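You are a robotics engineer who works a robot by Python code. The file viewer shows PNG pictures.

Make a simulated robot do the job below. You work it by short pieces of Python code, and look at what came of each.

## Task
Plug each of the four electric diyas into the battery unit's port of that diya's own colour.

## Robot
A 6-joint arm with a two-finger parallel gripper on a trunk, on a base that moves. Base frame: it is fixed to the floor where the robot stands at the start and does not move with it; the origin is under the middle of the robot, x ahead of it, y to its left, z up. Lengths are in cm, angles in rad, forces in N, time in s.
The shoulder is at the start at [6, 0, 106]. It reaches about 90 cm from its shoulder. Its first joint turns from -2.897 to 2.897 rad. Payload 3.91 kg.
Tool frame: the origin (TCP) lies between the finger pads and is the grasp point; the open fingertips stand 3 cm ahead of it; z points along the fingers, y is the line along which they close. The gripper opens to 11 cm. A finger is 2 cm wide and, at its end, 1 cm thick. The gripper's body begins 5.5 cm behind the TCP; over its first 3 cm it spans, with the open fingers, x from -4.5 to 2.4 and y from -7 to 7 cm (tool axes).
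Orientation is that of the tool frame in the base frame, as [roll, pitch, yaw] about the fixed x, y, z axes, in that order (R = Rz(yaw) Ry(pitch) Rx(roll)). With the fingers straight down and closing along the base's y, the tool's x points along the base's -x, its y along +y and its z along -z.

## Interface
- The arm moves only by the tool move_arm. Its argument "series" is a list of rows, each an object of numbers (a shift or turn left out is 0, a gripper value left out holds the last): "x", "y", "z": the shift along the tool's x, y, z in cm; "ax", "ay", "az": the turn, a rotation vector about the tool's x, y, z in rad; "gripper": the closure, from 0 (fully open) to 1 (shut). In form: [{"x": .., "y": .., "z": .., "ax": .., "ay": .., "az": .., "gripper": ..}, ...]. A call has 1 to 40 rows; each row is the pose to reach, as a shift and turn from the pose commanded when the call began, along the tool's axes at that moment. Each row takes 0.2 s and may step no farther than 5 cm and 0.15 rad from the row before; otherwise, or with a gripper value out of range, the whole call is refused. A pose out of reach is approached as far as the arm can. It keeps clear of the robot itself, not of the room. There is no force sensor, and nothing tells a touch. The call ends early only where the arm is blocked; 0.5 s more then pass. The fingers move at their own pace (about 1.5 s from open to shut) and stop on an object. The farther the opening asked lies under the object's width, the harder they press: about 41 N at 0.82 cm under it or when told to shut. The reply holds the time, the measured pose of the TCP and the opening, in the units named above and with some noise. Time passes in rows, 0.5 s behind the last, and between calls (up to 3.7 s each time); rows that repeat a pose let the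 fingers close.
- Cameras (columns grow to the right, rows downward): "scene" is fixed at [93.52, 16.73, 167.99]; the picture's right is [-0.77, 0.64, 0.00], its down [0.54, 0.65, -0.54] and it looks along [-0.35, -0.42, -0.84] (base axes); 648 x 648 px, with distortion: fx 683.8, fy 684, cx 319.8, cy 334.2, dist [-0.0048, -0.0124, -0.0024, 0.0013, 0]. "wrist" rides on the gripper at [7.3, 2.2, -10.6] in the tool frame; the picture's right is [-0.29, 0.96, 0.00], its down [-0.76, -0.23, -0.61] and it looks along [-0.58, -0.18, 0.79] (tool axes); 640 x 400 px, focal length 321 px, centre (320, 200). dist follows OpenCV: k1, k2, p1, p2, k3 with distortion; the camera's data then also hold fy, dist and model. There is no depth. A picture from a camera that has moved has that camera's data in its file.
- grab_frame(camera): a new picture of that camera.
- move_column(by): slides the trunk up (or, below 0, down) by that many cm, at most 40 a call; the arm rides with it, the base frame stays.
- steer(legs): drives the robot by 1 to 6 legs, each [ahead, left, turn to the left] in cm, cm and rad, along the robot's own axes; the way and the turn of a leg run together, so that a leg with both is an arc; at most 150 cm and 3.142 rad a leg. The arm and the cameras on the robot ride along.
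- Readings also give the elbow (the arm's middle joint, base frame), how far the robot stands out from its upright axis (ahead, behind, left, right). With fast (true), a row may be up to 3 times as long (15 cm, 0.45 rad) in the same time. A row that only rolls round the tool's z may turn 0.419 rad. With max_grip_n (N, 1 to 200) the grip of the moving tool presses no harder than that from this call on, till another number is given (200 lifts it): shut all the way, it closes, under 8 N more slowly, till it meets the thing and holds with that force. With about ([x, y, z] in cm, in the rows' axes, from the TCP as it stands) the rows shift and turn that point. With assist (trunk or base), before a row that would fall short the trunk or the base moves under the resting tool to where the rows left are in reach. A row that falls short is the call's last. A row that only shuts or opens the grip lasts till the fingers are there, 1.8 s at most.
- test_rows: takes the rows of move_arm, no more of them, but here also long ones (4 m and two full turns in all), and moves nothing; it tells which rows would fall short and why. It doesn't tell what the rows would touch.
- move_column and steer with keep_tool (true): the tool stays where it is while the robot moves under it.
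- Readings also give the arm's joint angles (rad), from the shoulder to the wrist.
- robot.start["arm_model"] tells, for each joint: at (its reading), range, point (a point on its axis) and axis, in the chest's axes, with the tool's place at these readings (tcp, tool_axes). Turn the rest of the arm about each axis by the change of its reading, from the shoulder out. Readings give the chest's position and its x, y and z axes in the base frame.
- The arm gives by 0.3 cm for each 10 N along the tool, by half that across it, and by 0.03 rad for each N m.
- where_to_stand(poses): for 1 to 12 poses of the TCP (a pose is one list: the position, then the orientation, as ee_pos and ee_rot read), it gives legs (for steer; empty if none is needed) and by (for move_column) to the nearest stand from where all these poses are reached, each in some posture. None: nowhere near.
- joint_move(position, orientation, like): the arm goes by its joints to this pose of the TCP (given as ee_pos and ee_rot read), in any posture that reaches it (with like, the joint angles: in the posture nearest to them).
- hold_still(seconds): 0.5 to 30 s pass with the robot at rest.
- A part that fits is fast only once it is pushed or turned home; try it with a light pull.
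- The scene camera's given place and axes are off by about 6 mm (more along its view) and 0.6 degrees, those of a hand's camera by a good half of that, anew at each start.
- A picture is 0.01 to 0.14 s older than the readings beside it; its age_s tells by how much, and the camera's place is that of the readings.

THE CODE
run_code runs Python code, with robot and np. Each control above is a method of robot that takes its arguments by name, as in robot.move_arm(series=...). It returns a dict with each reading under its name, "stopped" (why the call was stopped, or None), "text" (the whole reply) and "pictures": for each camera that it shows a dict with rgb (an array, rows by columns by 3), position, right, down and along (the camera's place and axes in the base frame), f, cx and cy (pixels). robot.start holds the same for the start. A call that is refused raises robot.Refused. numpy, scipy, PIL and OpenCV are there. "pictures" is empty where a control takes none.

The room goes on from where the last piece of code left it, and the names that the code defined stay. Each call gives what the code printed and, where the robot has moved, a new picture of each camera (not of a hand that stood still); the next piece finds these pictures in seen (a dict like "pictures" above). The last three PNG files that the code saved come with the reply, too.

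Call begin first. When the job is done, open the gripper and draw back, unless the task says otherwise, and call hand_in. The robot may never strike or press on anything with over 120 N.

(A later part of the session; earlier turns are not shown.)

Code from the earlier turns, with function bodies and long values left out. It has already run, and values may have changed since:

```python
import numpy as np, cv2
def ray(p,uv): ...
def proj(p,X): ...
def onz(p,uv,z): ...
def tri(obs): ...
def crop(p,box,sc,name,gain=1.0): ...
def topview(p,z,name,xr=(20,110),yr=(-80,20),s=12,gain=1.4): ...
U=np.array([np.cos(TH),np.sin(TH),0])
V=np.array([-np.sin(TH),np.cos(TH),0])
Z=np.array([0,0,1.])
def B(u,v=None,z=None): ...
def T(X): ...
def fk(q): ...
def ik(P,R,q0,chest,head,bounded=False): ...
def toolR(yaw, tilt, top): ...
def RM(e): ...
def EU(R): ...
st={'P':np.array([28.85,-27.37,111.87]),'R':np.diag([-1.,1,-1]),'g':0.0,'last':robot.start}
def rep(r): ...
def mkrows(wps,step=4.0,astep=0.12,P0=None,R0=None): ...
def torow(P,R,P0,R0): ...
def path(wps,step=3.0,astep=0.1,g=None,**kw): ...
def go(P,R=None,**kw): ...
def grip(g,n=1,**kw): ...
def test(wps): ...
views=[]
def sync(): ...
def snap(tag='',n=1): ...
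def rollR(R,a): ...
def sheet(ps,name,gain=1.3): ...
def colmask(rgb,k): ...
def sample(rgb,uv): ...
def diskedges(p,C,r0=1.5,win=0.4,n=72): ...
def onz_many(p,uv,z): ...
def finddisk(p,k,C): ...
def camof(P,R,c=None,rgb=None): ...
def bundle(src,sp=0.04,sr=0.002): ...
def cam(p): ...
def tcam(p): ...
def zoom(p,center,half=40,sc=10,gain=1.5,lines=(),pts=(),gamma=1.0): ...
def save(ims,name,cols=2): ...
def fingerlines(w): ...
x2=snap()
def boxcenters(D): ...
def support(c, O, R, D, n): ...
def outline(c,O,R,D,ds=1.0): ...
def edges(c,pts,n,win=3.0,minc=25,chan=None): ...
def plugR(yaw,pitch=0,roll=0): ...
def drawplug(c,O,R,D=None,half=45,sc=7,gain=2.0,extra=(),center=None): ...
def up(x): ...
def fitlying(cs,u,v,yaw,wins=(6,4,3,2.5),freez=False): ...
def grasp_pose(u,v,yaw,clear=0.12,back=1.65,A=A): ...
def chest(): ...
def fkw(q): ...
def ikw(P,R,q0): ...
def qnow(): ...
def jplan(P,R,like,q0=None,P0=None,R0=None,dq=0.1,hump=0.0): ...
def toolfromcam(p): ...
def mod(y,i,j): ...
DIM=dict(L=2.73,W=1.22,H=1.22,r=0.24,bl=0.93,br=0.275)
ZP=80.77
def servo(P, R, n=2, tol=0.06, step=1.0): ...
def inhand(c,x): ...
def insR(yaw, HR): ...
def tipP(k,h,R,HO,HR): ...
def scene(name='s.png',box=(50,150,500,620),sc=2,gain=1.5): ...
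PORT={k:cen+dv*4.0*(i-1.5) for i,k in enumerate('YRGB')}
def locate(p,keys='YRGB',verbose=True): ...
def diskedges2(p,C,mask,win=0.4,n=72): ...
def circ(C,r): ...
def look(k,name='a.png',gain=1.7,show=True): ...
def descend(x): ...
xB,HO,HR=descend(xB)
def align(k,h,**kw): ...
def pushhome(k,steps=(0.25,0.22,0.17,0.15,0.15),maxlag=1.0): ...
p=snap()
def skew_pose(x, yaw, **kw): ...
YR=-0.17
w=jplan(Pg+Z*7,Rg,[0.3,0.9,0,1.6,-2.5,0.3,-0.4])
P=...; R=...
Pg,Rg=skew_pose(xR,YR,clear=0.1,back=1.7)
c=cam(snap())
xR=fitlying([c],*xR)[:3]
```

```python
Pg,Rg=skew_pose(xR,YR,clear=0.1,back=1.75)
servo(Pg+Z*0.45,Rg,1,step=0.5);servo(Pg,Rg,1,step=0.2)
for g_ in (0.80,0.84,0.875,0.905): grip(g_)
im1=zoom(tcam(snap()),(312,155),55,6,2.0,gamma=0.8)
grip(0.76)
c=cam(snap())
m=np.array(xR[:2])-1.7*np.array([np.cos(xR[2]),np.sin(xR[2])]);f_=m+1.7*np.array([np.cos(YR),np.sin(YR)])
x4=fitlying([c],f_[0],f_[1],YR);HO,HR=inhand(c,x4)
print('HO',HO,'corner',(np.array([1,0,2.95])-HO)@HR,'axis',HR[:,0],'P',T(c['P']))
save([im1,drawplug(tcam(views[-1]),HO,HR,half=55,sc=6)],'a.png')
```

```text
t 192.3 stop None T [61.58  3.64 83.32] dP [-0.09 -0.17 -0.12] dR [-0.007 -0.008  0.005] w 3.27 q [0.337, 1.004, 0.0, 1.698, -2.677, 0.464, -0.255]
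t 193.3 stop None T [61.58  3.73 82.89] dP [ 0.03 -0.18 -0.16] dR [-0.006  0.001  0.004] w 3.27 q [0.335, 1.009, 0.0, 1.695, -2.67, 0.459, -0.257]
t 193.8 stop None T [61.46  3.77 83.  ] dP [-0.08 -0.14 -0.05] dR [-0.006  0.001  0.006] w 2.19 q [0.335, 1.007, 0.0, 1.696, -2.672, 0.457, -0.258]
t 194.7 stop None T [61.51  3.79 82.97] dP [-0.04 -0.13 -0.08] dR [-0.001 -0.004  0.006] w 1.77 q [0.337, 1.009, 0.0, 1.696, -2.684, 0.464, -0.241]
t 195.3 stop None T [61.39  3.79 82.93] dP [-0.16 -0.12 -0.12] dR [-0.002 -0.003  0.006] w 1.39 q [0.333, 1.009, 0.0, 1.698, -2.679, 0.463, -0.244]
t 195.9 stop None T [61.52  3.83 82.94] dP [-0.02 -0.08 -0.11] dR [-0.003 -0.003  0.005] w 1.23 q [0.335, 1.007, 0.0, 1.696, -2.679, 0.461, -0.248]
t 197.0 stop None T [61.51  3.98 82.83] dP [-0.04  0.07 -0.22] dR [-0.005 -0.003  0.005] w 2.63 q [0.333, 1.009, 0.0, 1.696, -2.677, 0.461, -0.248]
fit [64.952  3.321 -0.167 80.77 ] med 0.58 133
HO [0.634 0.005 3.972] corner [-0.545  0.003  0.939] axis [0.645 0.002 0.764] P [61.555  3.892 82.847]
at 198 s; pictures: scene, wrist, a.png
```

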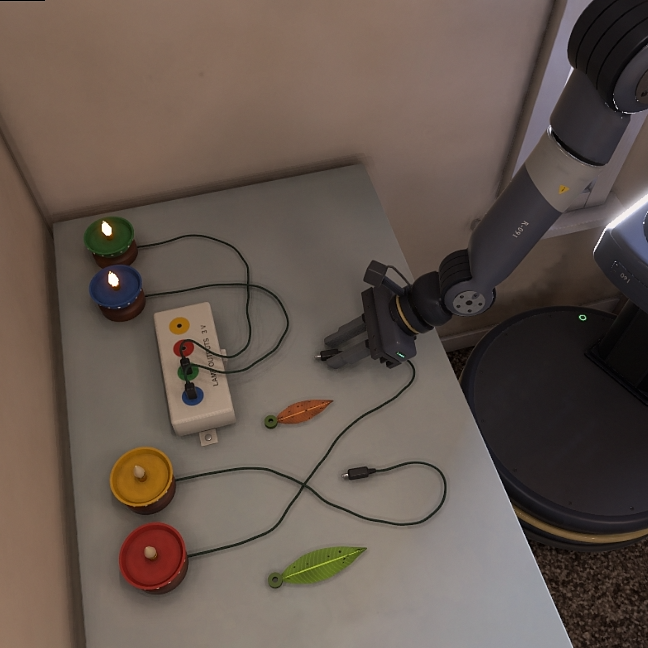

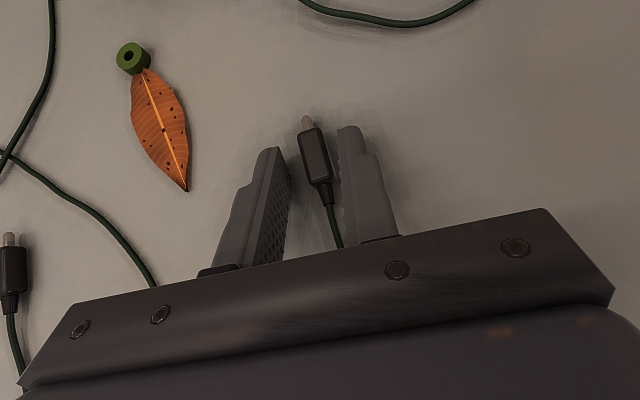

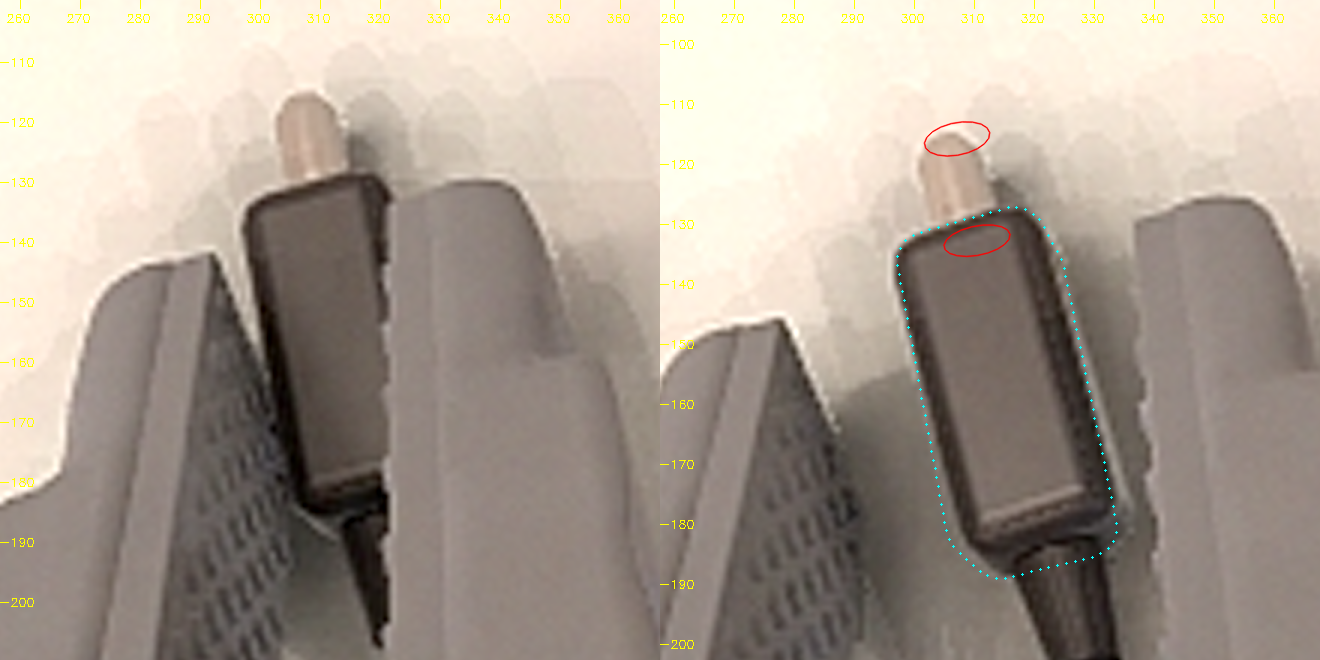

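```python
go(st['P']+0.1*plugR(YR)[:,0]-Z*0.04)
zs=[st['last']['ee_pos'][2]]
for g_ in (0.85,1.0): zs.append(grip(g_)['ee_pos'][2])
p=snap();c=cam(p);print(zs,c['P'][2])
def refit_hand(p,HO,HR):
    # slide the model along its own axis until the front edge matches the picture
    t=tcam(p);s0=0
    for it in range(3):
        q,n=outline(t,HO+HR[:,0]*s0,HR,DIM,0.5);ax=proj(t,HO+HR[:,0])-proj(t,HO);sc=np.linalg.norm(ax);ax/=sc
        m=(n@ax>0.9)&(q[:,0]<319);e,ok=edges(t,q[m],n[m],4,10)
        s0+=np.median(((e-q[m])*n[m]).sum(1)[ok])/sc
    print('slide',s0);return HO+HR[:,0]*s0
def hand_from_table(zt,Rt,p):
    a=Rt.T@np.array([Rt[0,2],Rt[1,2],0]);a[1]=0;a/=np.linalg.norm(a);y=np.array([0,-1.,0]);HR=np.stack([a,y,np.cross(a,y)],1)
    HO=np.array([0.57,0.01,3.88]);HO=HO+HR[:,2]*((ZP-zt)-HO@HR[:,2])
    return refit_hand(p,HO,HR),HR
HO,HR=hand_from_table(np.mean(zs+[c['P'][2]]),c['R'],p);print(HO,HR[:,0],(np.array([1,0,2.95])-HO)@HR)
go(st['P']+Z*2,step=0.7);go(st['P']+Z*6+U*0.5,step=1.5)
p=snap()
save([drawplug(tcam(p),HO,HR,half=55,sc=6)],'a.png',1)
Ri=insR(0.35,HR);Pi=tipP('R',7,Ri,HO,HR);print(T(Pi),ikw(tipP('R',-0.9,Ri,HO,HR),Ri,[0.5,1.2,0,0.7,0.4,0.5,-0.5]))
```

```text
t 198.3 stop None T [61.66  3.83 82.9 ] dP [ 0.01 -0.07 -0.11] dR [-0.003 -0.003  0.007] w 2.63 q [0.335, 1.011, 0.0, 1.693, -2.677, 0.459, -0.25]
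t 199.7 stop None T [61.64  3.84 82.87] dP [-0.01 -0.05 -0.14] dR [-0.003  0.001  0.006] w 1.61 q [0.335, 1.012, 0.0, 1.691, -2.676, 0.459, -0.251]
t 200.2 stop None T [61.53  3.89 82.91] dP [-0.12 -0.   -0.1 ] dR [-0.003  0.001  0.007] w 1.17 q [0.333, 1.011, 0.0, 1.693, -2.67, 0.457, -0.255]
[82.9, 82.87, 82.91] 82.92828373494356
slide 0.06914713788356004
[0.569 0.01  3.972] [0.646 0.    0.763] [-0.501  0.01   0.989]
t 201.7 stop None T [61.48  3.91 84.78] dP [-0.17  0.02 -0.23] dR [-0.003 -0.     0.009] w 1.17 q [0.333, 0.956, 0.0, 1.709, -2.635, 0.424, -0.295]
t 203.2 stop None T [61.89  4.07 90.96] dP [-0.26  0.17 -0.05] dR [-0.004 -0.001  0.005] w 1.17 q [0.332, 0.805, 0.0, 1.719, -2.417, 0.307, -0.525]
[82.308 -1.616 95.871] [ 0.566  1.317  0.     0.609  0.528  0.641 -0.819]
at 204 s; pictures: scene, wrist, a.png
```

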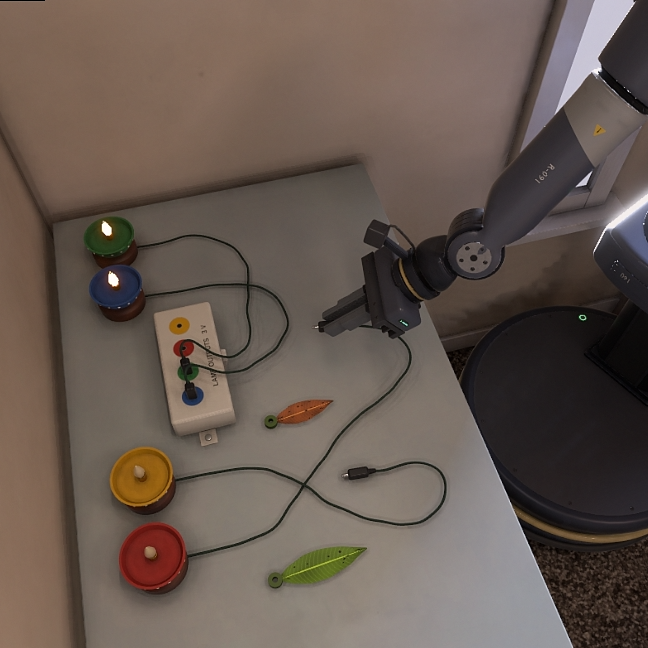

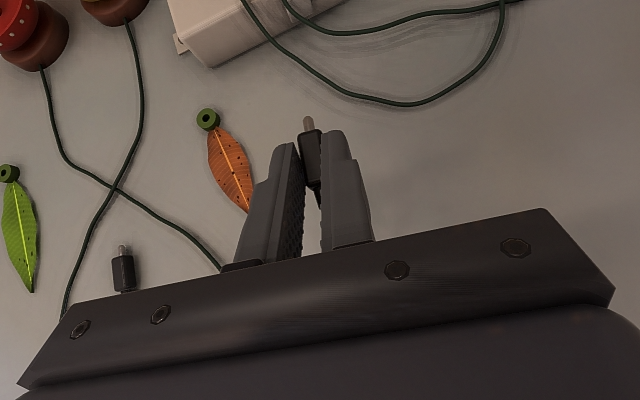

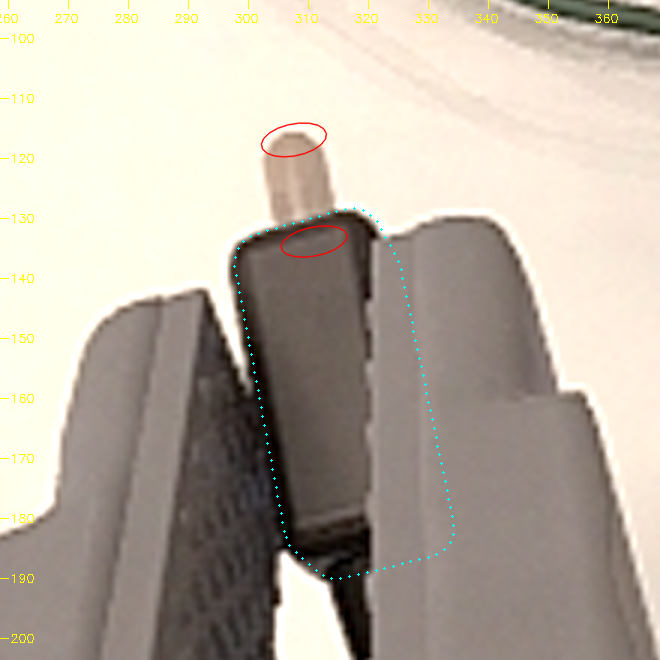

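```python
Rm=insR(0.15,HR)
w=jplan(B(64,4,101),Rm,[0.4,0.8,0,1.3,0.4,0.3,-0.5],hump=2)
for P,R in w[::4]: print(T(P),T(R[:,2]),'plug',T(R@HR[:,0]))
path(w,astep=0.14)
scene();
```

```text
qa [ 0.335  0.81   0.     1.711 -2.407  0.305 -0.533] qb [ 0.443  0.623  0.     1.521  0.34   0.319 -0.448] min j6 0.31 max step 0.14
[62.214  3.899 91.588] [ 0.746 -0.155 -0.648] plug [ 0.967 -0.256 -0.004]
[62.479  3.914 93.855] [ 0.704 -0.232 -0.671] plug [ 0.831 -0.551 -0.075]
[62.743  3.929 95.912] [ 0.651 -0.265 -0.712] plug [ 0.626 -0.748 -0.222]
[63.008  3.944 97.634] [ 0.601 -0.25  -0.759] plug [ 0.395 -0.815 -0.424]
[63.272  3.959 98.962] [ 0.57  -0.191 -0.799] plug [ 0.188 -0.741 -0.644]
[63.537  3.974 99.916] [ 0.568 -0.097 -0.817] plug [ 0.042 -0.541 -0.84 ]
[ 63.802   3.989 100.59 ] [ 0.597  0.014 -0.802] plug [-0.016 -0.249 -0.968]
t 208.9 stop None T [ 63.43   3.94 100.38] dP [-0.31 -0.05 -0.06] dR [-0.005 -0.002  0.008] w 1.17 q [0.393, 0.627, 0.0, 1.497, -0.093, 0.389, -0.405]
t 210.3 stop None T [ 63.82   4.08 101.02] dP [-0.18  0.08  0.02] dR [-0.004 -0.007  0.005] w 1.17 q [0.442, 0.616, 0.0, 1.534, 0.347, 0.307, -0.463]
at 210 s; pictures: scene, wrist, s.png
```

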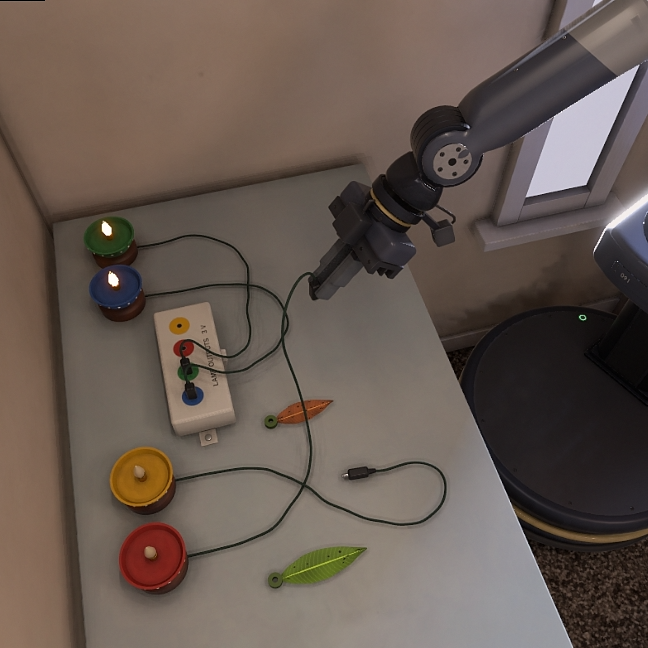

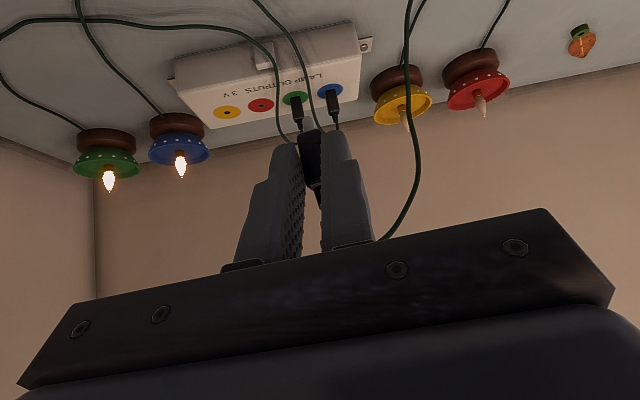

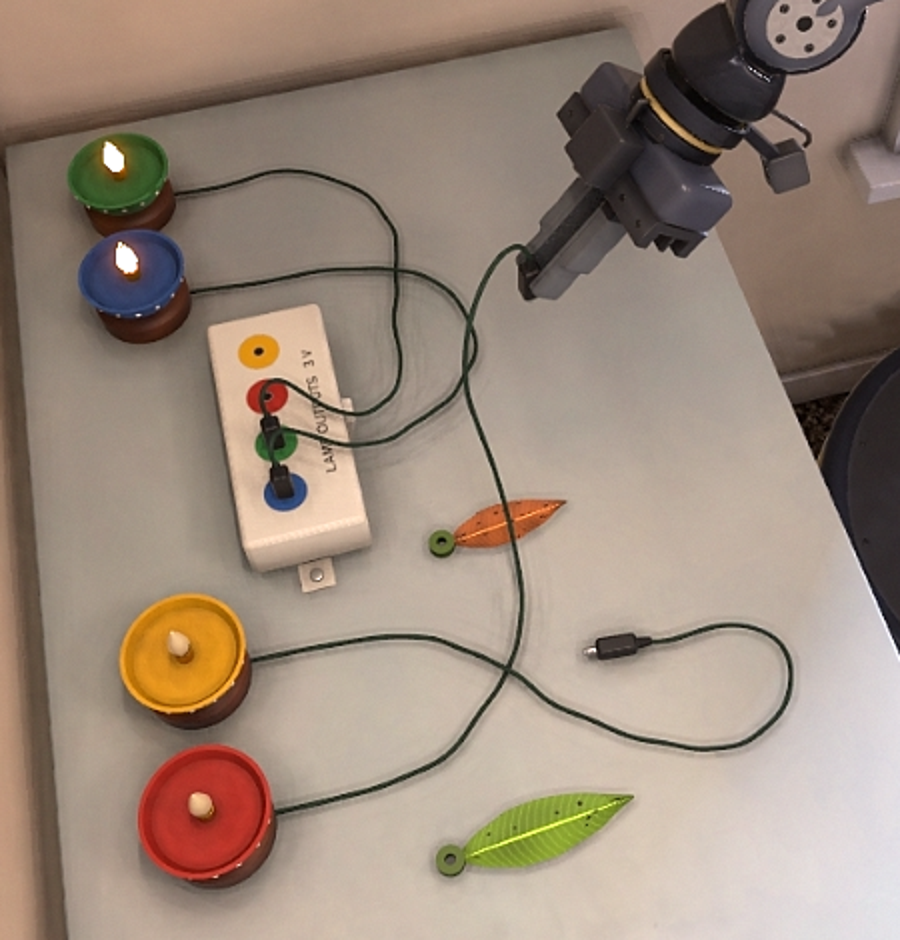

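```python
go(B(75,-3,97),Ri,step=1.5)
go(tipP('R',3.5,Ri,HO,HR)+B(-2.0,-1.8,0),Ri,step=1.0)
scene(box=(90,250,390,600),sc=3);
```

```text
t 212.8 stop None T [74.77 -2.84 97.  ] dP [-0.23  0.16  0.  ] dR [-0.001 -0.007 -0.002] w 1.17 q [0.604, 0.965, 0.0, 1.031, 0.611, 0.593, -0.939]
t 215.1 stop None T [80.33 -3.33 92.27] dP [ 0.02  0.09 -0.1 ] dR [-0.001 -0.007 -0.002] w 1.17 q [0.595, 1.183, 0.0, 0.744, 0.552, 0.648, -0.864]
at 215 s; pictures: scene, wrist, s.png
```

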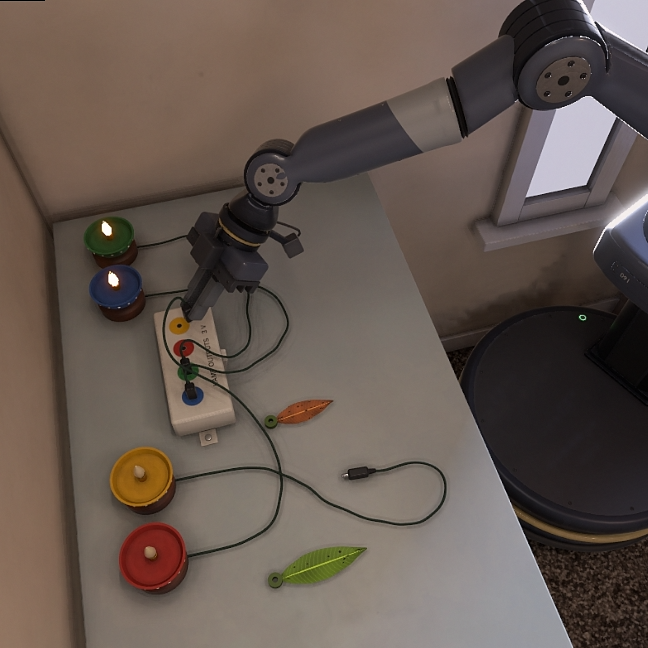

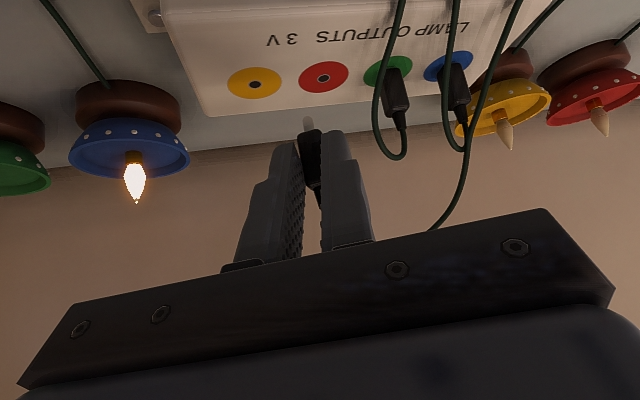

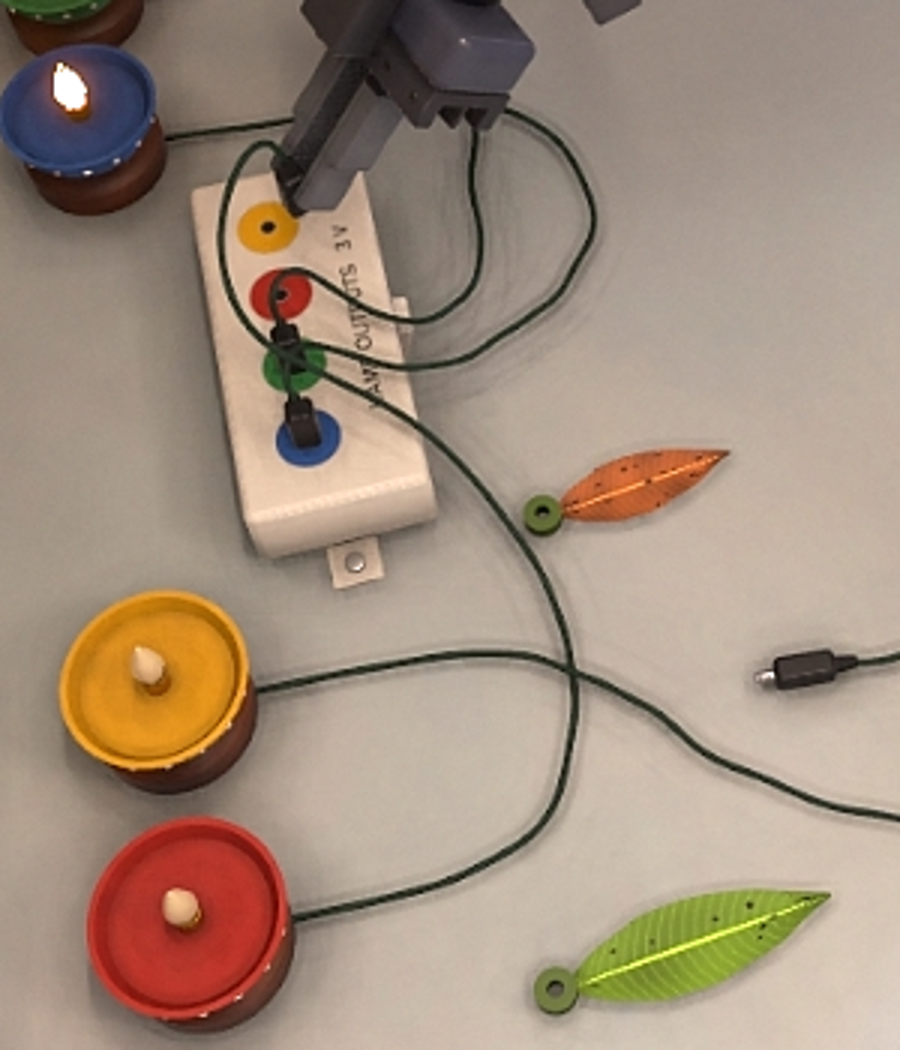

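```python
AIM=np.array([0.0,0.03])
go(tipP('R',1.5,Ri,HO,HR),Ri,step=0.6)
align('R',0.7);align('R',0.25)
d,c=look('R')
```

```text
t 216.8 stop None T [82.21 -1.58 90.5 ] dP [-0.1   0.04  0.13] dR [-0.004 -0.006 -0.002] w 1.17 q [0.564, 1.267, 0.0, 0.63, 0.51, 0.656, -0.798]
loc {'Y': 72, 'R': 72, 'G': 45, 'B': 49} shift [ 0.101  0.101 -0.116] [-0.001 -0.001 -0.    -0.009] med 0.07
tip-port [0.065 0.101 1.438] axis [ 0.008 -0.004 -1.   ] ee [82.212 -1.589 90.45 ]
t 218.1 stop None T [82.2  -1.69 89.64] dP [-0.04 -0.    0.01] dR [-0.003 -0.005 -0.002] w 1.17 q [0.565, 1.278, 0.0, 0.635, 0.52, 0.646, -0.81]
loc {'Y': 72, 'R': 69, 'G': 47, 'B': 50} shift [ 0.026  0.085 -0.067] [-0.    -0.001 -0.001 -0.015] med 0.07
tip-port [-0.014 -0.001  0.726] axis [ 0.007 -0.004 -1.   ] ee [82.209 -1.7   89.68 ]
t 219.3 stop None T [82.27 -1.64 89.26] dP [0.01 0.02 0.1 ] dR [-0.003 -0.005 -0.002] w 1.17 q [0.564, 1.285, 0.0, 0.634, 0.524, 0.641, -0.813]
loc {'Y': 72, 'R': 66, 'G': 47, 'B': 49} shift [ 0.02   0.078 -0.131] [-0.001 -0.001 -0.001 -0.012] med 0.07
tip-port [0.008 0.066 0.28 ] axis [ 0.007 -0.004 -1.   ] ee [82.273 -1.649 89.3  ]
at 220 s; pictures: scene, wrist, a.png
```

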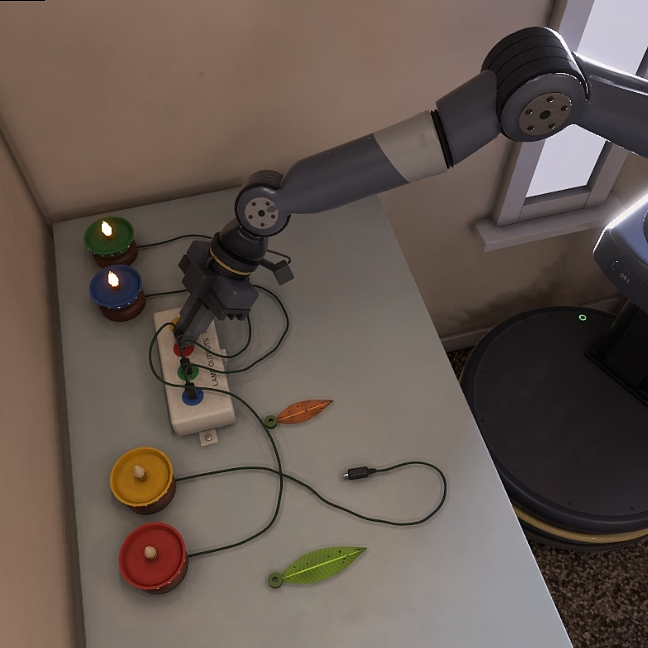

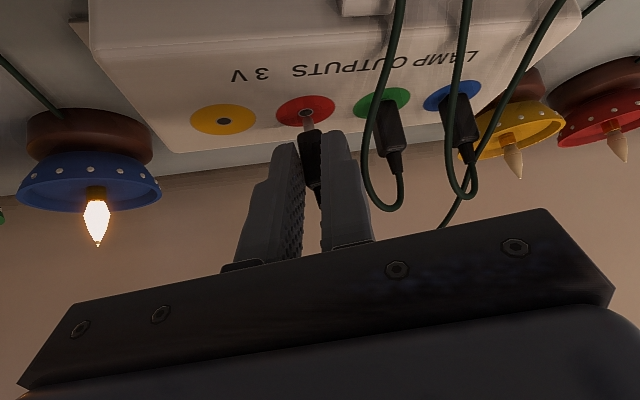

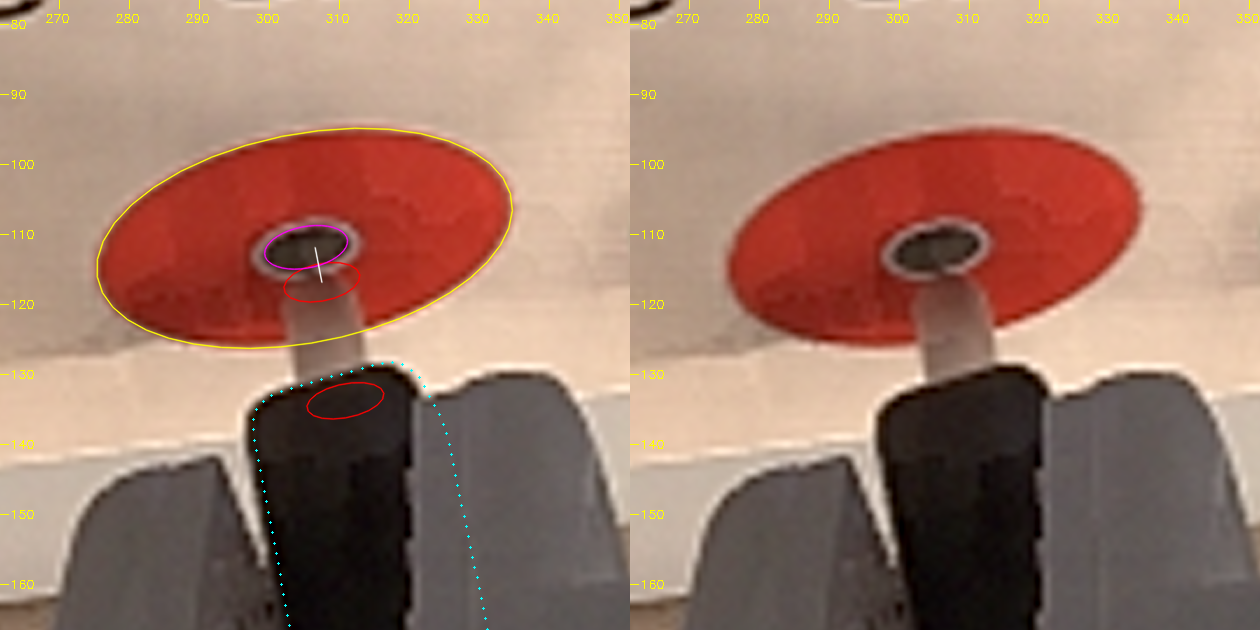

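```python
go(st['P']+B(0.0,-0.03,-0.35),step=0.12)
d,c=look('R',show=False)
go(st['P']+B(0.02,0,-0.35),step=0.12)
d,c=look('R','a.png')
```

```text
t 221.0 stop None T [82.12 -1.6  88.9 ] dP [-0.14  0.09  0.09] dR [-0.005 -0.006 -0.001] w 1.17 q [0.564, 1.288, 0.0, 0.635, 0.527, 0.634, -0.819]
loc {'Y': 72, 'R': 64, 'G': 49, 'B': 50} shift [ 0.095  0.092 -0.07 ] [-0.    -0.001 -0.001 -0.005] med 0.07
tip-port [-0.026  0.05  -0.039] axis [ 0.008 -0.004 -1.   ] ee [82.118 -1.599 88.89 ]
t 222.4 stop None T [82.19 -1.51 88.66] dP [-0.09  0.17  0.2 ] dR [-0.003 -0.011 -0.001] w 1.17 q [0.564, 1.292, 0.0, 0.637, 0.532, 0.627, -0.827]
loc {'Y': 72, 'R': 58, 'G': 49, 'B': 48} shift [ 0.05   0.057 -0.057] [-0.001 -0.002 -0.001 -0.031] med 0.07
tip-port [-0.024  0.049 -0.237] axis [ 0.012 -0.004 -1.   ] ee [82.188 -1.512 88.66 ]
at 223 s; pictures: scene, wrist, a.png
```

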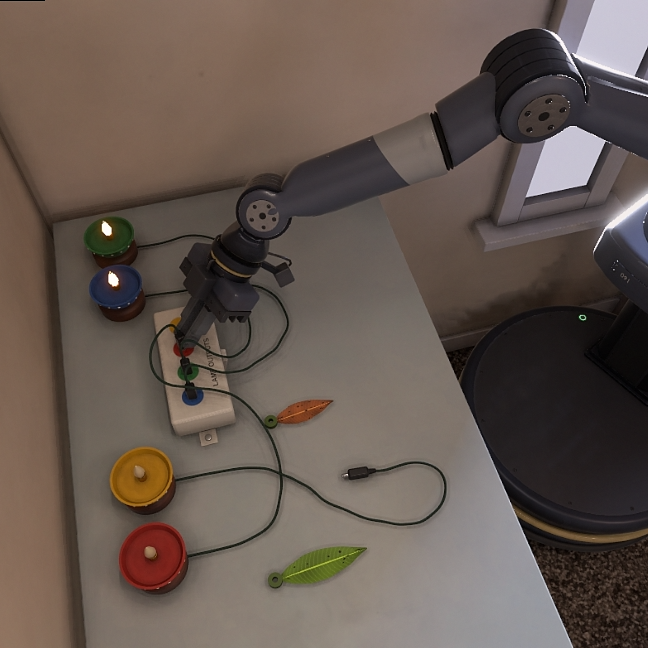

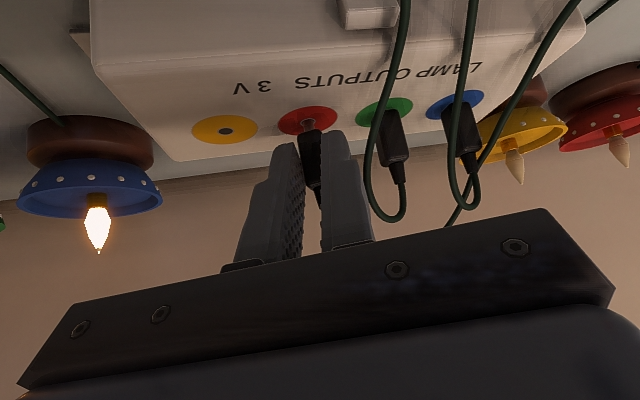

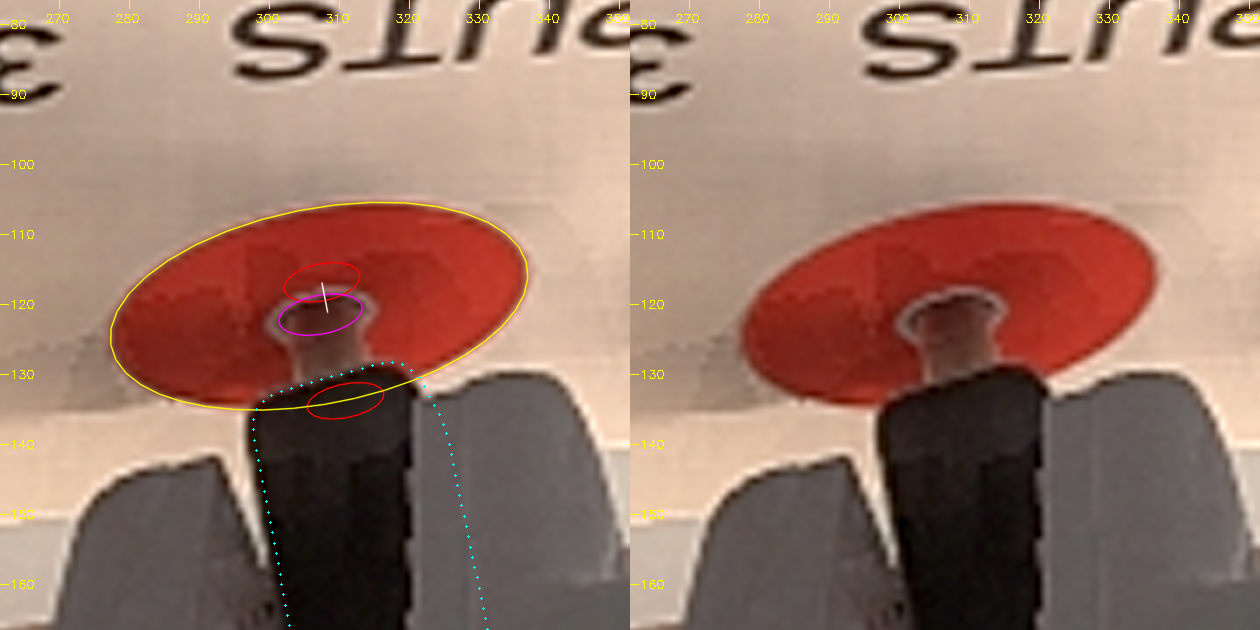

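```python
go(st['P']+B(0.03,0.05,-0.25),step=0.1)
d,c=pushhome('R',steps=(0.25,0.25,0.22,0.17,0.15,0.15))
```

```text
t 223.6 stop None T [82.19 -1.64 88.5 ] dP [-0.11 -0.01  0.29] dR [-0.003 -0.011 -0.001] w 1.17 q [0.564, 1.295, 0.0, 0.635, 0.532, 0.628, -0.826]
t 224.4 stop None T [82.1  -1.55 88.37] dP [-0.24  0.08  0.41] dR [-0.003 -0.011 -0.001] w 1.17 q [0.564, 1.299, 0.0, 0.632, 0.532, 0.628, -0.826]
loc {'Y': 72, 'R': 51, 'G': 49, 'B': 49} shift [0.071 0.048 0.003] [-0.001 -0.001 -0.001 -0.006] med 0.08
tip-port [-0.017  0.048 -0.413] axis [ 0.012 -0.004 -1.   ] ee [82.097 -1.554 88.36 ]
t 225.8 stop None T [82.13 -1.66 88.38] dP [-0.23 -0.02  0.67] dR [-0.002 -0.013 -0.001] w 1.17 q [0.564, 1.3, 0.0, 0.634, 0.536, 0.623, -0.831]
loc {'Y': 69, 'R': 38, 'G': 49, 'B': 49} shift [ 0.081  0.165 -0.081] [-0.001 -0.001 -0.    -0.009] med 0.07
tip-port [-0.02   0.047 -0.498] axis [ 0.014 -0.004 -1.   ] ee [82.134 -1.658 88.38 ]
t 227.0 stop None T [82.15 -1.55 88.15] dP [-0.24  0.09  0.66] dR [-0.003 -0.011 -0.001] w 1.17 q [0.564, 1.304, 0.0, 0.632, 0.538, 0.621, -0.833]
loc {'Y': 56, 'G': 50, 'B': 50} shift [ 0.042  0.036 -0.059] [-0.002 -0.     0.    -0.032] med 0.07
tip-port [-0.012  0.045 -0.795] axis [ 0.012 -0.004 -1.   ] ee [82.151 -1.551 88.14 ]
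t 228.1 stop None T [82.2  -1.55 87.98] dP [-0.22  0.08  0.66] dR [-0.004 -0.006 -0.002] w 1.17 q [0.564, 1.309, 0.0, 0.625, 0.536, 0.627, -0.829]
loc {'Y': 64, 'G': 50, 'B': 48} shift [ 0.039  0.086 -0.041] [-0.    -0.001 -0.001 -0.03 ] med 0.06
tip-port [-0.006  0.046 -0.907] axis [ 0.011 -0.003 -1.   ] ee [82.195 -1.552 87.98 ]
t 229.2 stop None T [82.19 -1.56 87.98] dP [-0.25  0.08  0.81] dR [-0.001 -0.012  0.   ] w 1.17 q [0.565, 1.309, 0.0, 0.625, 0.541, 0.625, -0.834]
loc {'Y': 72, 'R': 23, 'G': 50, 'B': 48} shift [ 0.038  0.078 -0.1  ] [-0.    -0.001 -0.    -0.04 ] med 0.08
tip-port [-0.01   0.046 -0.906] axis [ 0.012 -0.001 -1.   ] ee [82.186 -1.557 87.97 ]
stopped advancing
loc {'Y': 64, 'G': 50, 'B': 48} shift [ 0.035  0.077 -0.1  ] [-0.001 -0.001 -0.    -0.04 ] med 0.06
tip-port [-0.012  0.045 -0.905] axis [ 0.012 -0.001 -1.   ] ee [82.186 -1.557 87.97 ]
at 230 s; pictures: scene, wrist, a.png
```

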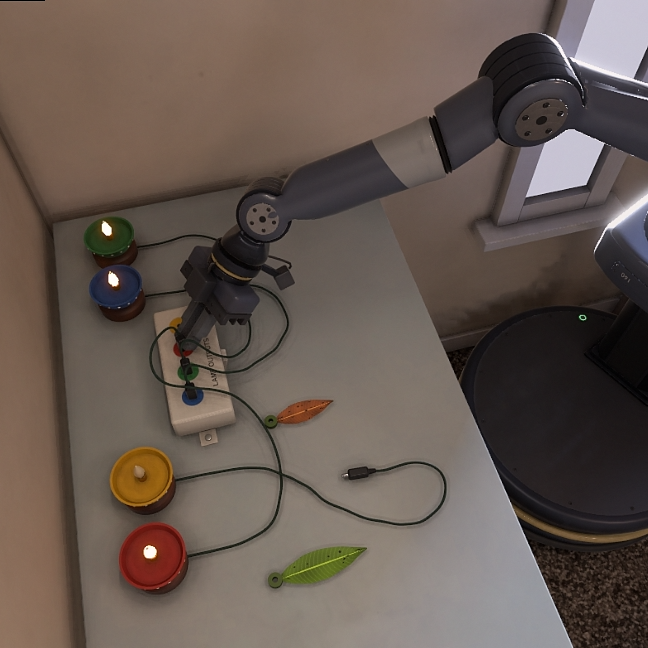

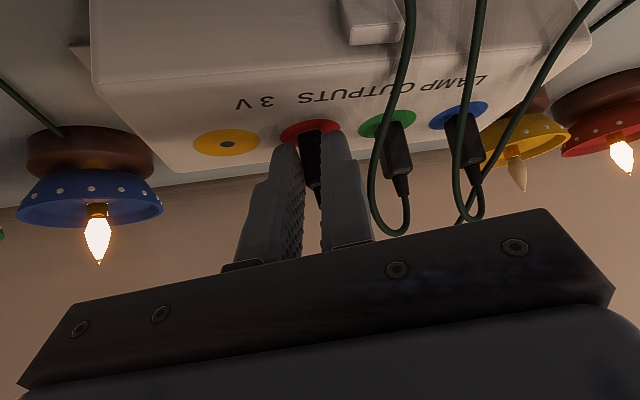

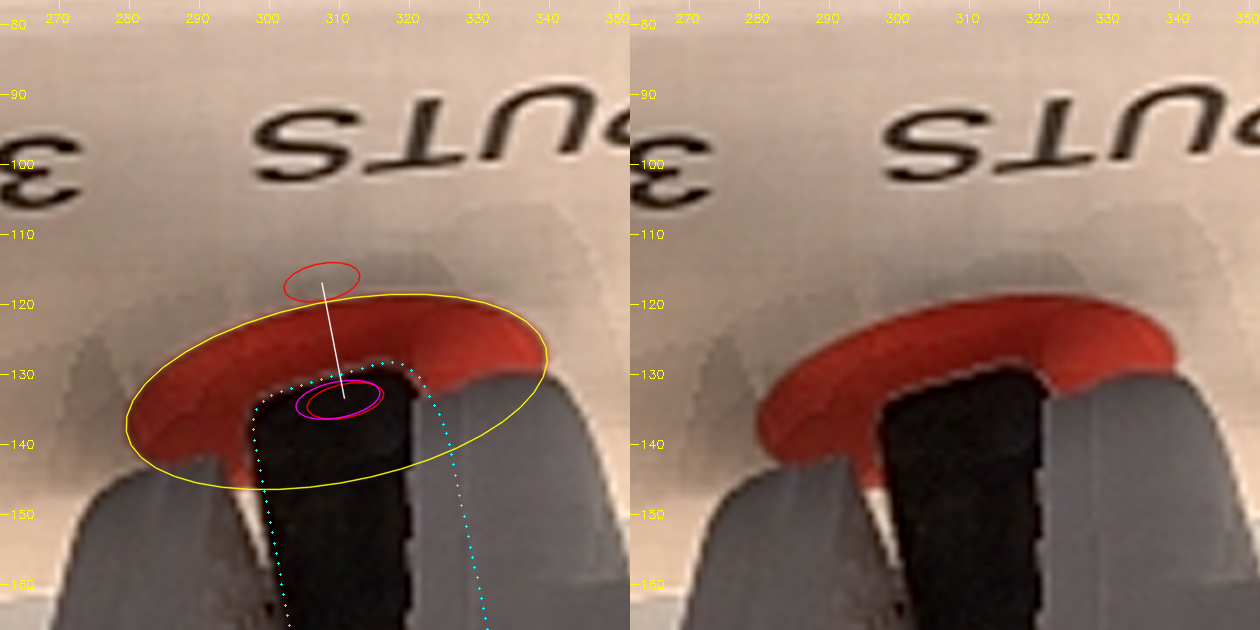

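```python
go(st['P']+B(-0.18,-0.02,0.75),step=0.2)
d,c=look('R',show=False)
go(st['P']+B(0,0,0.2),step=0.1)
d,c=look('R',show=False)
go(st['P']+B(0,0,-0.17),step=0.1)
grip(0.81)
h=plugR(0.35)[:,0]
go(st['P']-2.2*h+Z*1.2,step=0.5)
p=snap();c=locate(p)
save([drawplug(c,PORT['R']+Z*0.02,st['R']@HR,half=60,sc=6,gain=1.8)],'a.png',1)
go(st['P']-4*h+Z*3-V*1,step=0.8)
scene(box=(120,270,340,440),sc=5);
```

```text
t 231.2 stop None T [82.21 -1.54 87.99] dP [-0.04  0.11  0.07] dR [-0.004 -0.003 -0.001] w 1.17 q [0.564, 1.306, 0.0, 0.628, 0.532, 0.63, -0.826]
loc {'Y': 66, 'G': 51, 'B': 49} shift [ 0.084  0.018 -0.083] [-0.    -0.001 -0.001 -0.051] med 0.06
tip-port [-0.011  0.043 -0.908] axis [ 0.004 -0.004 -1.   ] ee [82.218 -1.553 87.99 ]
t 232.5 stop None T [82.21 -1.54 88.  ] dP [-0.04  0.11 -0.12] dR [-0.004 -0.005 -0.002] w 1.17 q [0.564, 1.302, 0.0, 0.632, 0.529, 0.628, -0.824]
loc {'Y': 70, 'R': 22, 'G': 51, 'B': 50} shift [ 0.084  0.018 -0.084] [-0.    -0.001 -0.001 -0.045] med 0.06
tip-port [-0.011  0.042 -0.907] axis [ 0.004 -0.005 -1.   ] ee [82.223 -1.54  88.   ]
t 233.6 stop None T [82.21 -1.54 88.  ] dP [-0.04  0.11  0.05] dR [-0.004 -0.005 -0.001] w 1.17 q [0.564, 1.304, 0.0, 0.63, 0.527, 0.628, -0.822]
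t 234.4 stop None T [82.23 -1.54 88.01] dP [-0.02  0.12  0.06] dR [-0.005 -0.002  0.006] w 2.07 q [0.565, 1.307, 0.0, 0.623, 0.534, 0.637, -0.834]
t 236.0 stop None T [80.17 -2.18 89.3 ] dP [-0.01  0.23  0.15] dR [-0.005 -0.002  0.006] w 2.07 q [0.579, 1.223, 0.0, 0.761, 0.585, 0.597, -0.904]
loc {'Y': 72, 'R': 49, 'G': 42, 'B': 49} shift [ 0.104  0.118 -0.07 ] [-0.002 -0.001 -0.001 -0.031] med 0.07
t 238.2 stop None T [76.32 -4.78 92.18] dP [-0.11 -0.    0.03] dR [-0.005 -0.004  0.006] w 2.07 q [0.63, 1.086, 0.0, 0.949, 0.665, 0.581, -1.026]
at 238 s; pictures: scene, wrist, a.png, s.png
```

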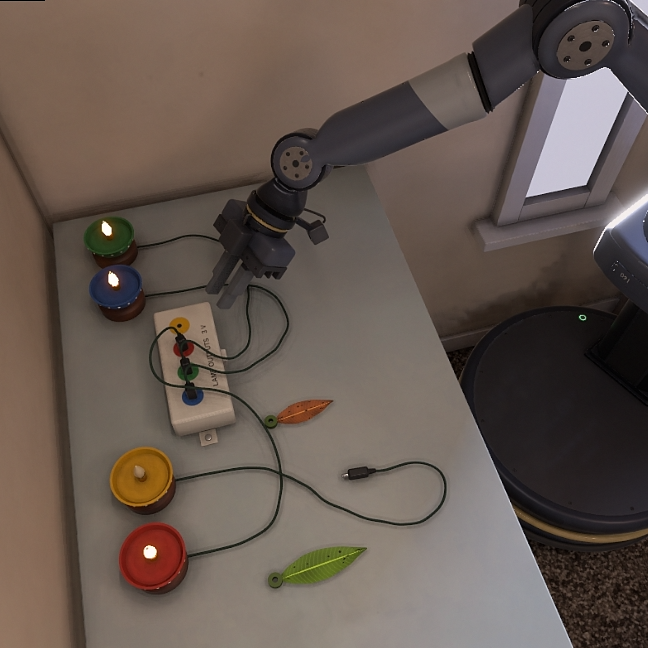

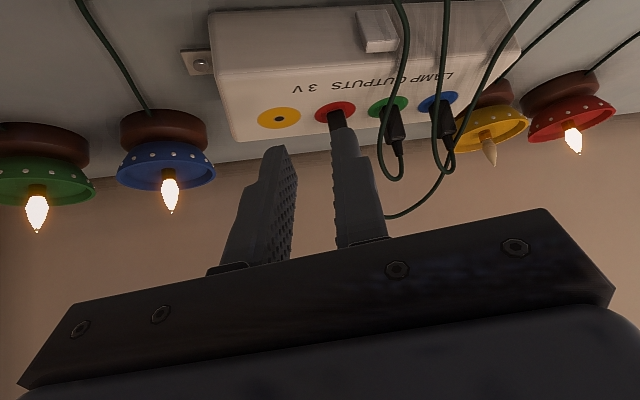

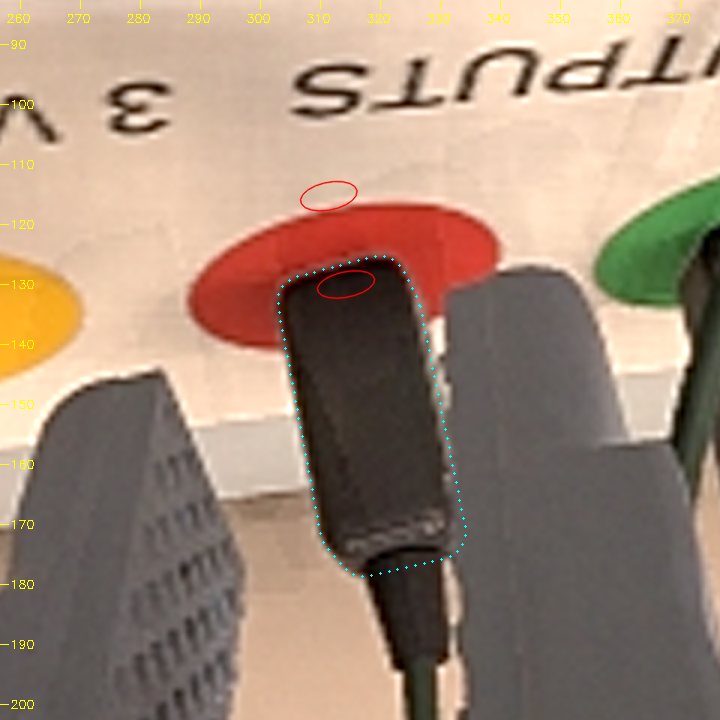

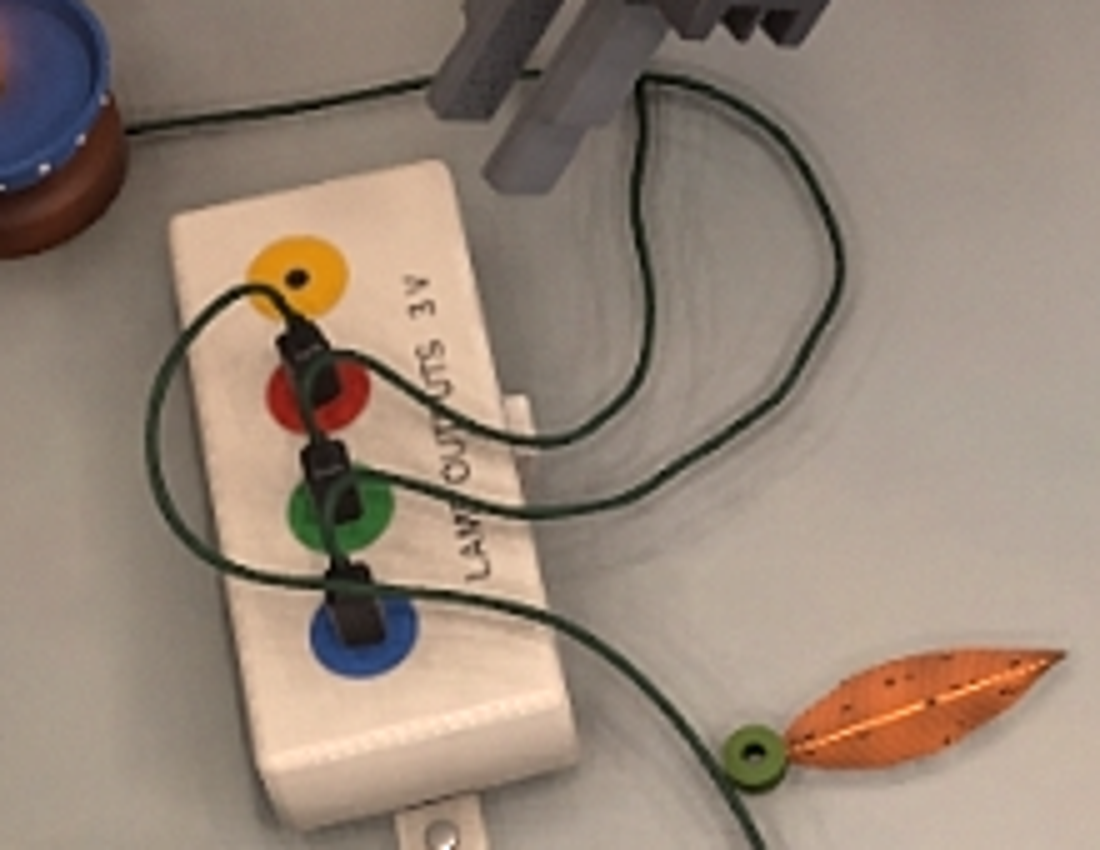

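```python
go(B(68,-3,99),toolR(0.1,0.4,False))
go(B(62,21,97),toolR(0.2,0.1,False),g=0.72)
c=cam(snap())
a_=T(onz(cam(x2),(326,45),ZP));print(a_)
xY=fitlying([c],a_[0],a_[1],-0.1,wins=(7,5,4,3))[:3]
save([drawplug(c,B(xY[0],xY[1],ZP),plugR(xY[2]),half=50,sc=6)],'a.png',1)
Pg,Rg=grasp_pose(*xY,clear=0.1,back=1.7)
print(ikw(Pg,Rg,[-0.1,1,0,1.5,-2.0,0.5,-0.6]))
```

```text
t 239.6 stop None T [67.73 -2.98 99.22] dP [-0.27  0.02  0.22] dR [-0.003 -0.003 -0.001] w 2.07 q [0.545, 0.81, 0.0, 1.136, 0.112, 0.803, -0.276]
t 242.5 stop None T [61.78 20.92 96.72] dP [-0.22 -0.08 -0.28] dR [-0.005 -0.007  0.002] w 3.1 q [0.108, 0.885, 0.0, 1.028, -0.021, 1.122, 0.129]
[66.287 22.239 80.77 ]
fit [66.31  22.078 -0.104 80.77 ] med 0.18 89
[-0.042  1.085  0.     1.466 -1.966  0.47  -0.736]
at 243 s; pictures: scene, wrist, a.png
```

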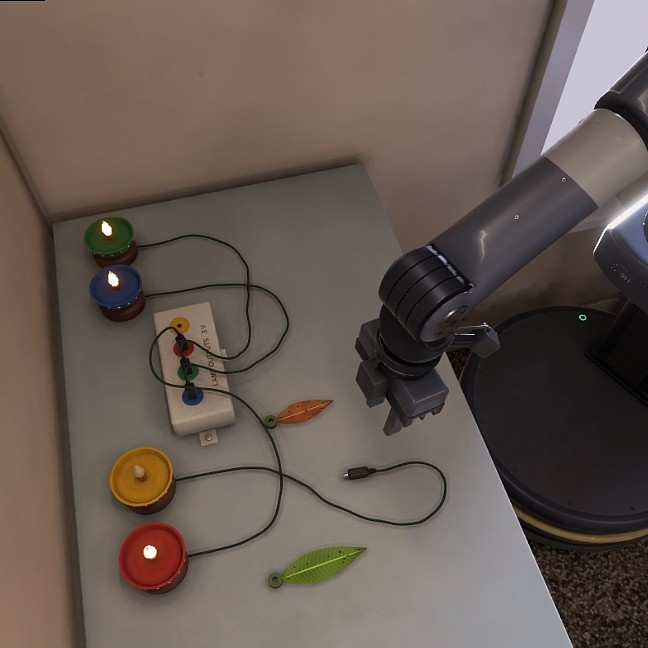

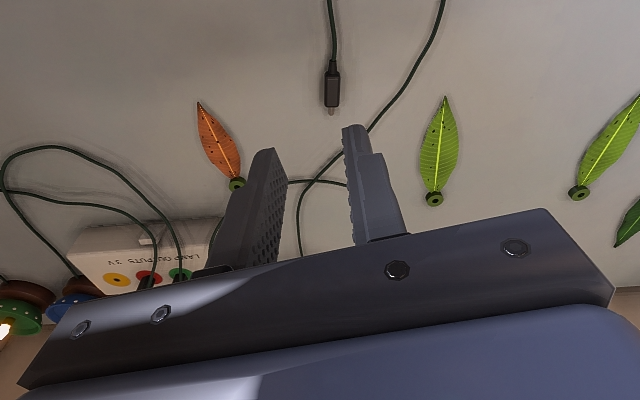

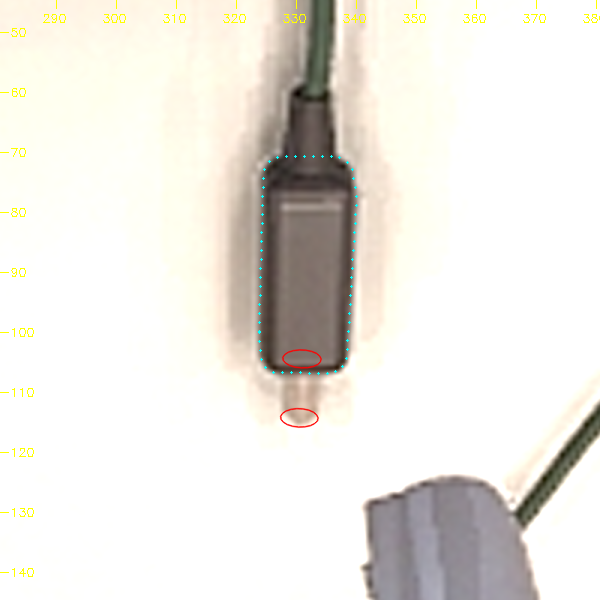

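```python
w=jplan(Pg+Z*7,Rg,[-0.05,0.9,0,1.5,-1.8,0.4,-0.9])
for P,R in w[::4]: print(T(P),T(R[:,2]),'wrist',T(P-20.5*R[:,2]))
path(w,astep=0.14)
c=cam(snap());xY=fitlying([c],*xY)[:3]
Pg,Rg=grasp_pose(*xY,clear=0.1,back=1.7)
go(Pg+Z*1.5,Rg,step=1.5)
c=cam(snap());xY=fitlying([c],*xY)[:3]
save([drawplug(c,B(xY[0],xY[1],ZP),plugR(xY[2]),half=60,sc=6)],'a.png',1)
```

```text
qa [ 0.112  0.895  0.     1.006 -0.013  1.142  0.123] qb [-0.042  0.922  0.     1.502 -1.716  0.437 -1.014] min j6 0.44 max step 0.1
[62.056 21.079 96.607] [ 0.136 -0.055 -0.989] wrist [ 59.271  22.208 116.885]
[62.281 21.395 95.034] [ 0.314 -0.286 -0.905] wrist [ 55.85   27.265 113.593]
[62.505 21.712 93.461] [ 0.511 -0.372 -0.775] wrist [ 52.037  29.331 109.355]
[62.73  22.028 91.888] [ 0.678 -0.305 -0.669] wrist [ 48.836  28.272 105.608]
[62.955 22.344 90.315] [ 0.76  -0.131 -0.637] wrist [ 47.381  25.025 103.374]
t 249.9 stop None T [62.7  22.25 90.39] dP [-0.2  -0.02 -0.32] dR [-0.005 -0.005  0.008] w 3.1 q [-0.08, 0.923, 0.0, 1.478, -1.562, 0.552, -0.812]
t 251.0 stop None T [62.9  22.36 89.85] dP [-0.11 -0.06 -0.07] dR [-0.008 -0.003  0.007] w 3.1 q [-0.045, 0.92, 0.0, 1.508, -1.723, 0.44, -1.014]
fit [66.288 22.203 -0.103 80.77 ] med 0.24 104
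t 252.7 stop None T [62.83 22.49 84.37] dP [-0.16 -0.06 -0.05] dR [-0.006  0.     0.002] w 3.1 q [-0.047, 1.047, 0.0, 1.484, -1.925, 0.469, -0.784]
fit [66.298 22.198 -0.103 80.77 ] med 0.41 140
at 253 s; pictures: scene, wrist, a.png
```

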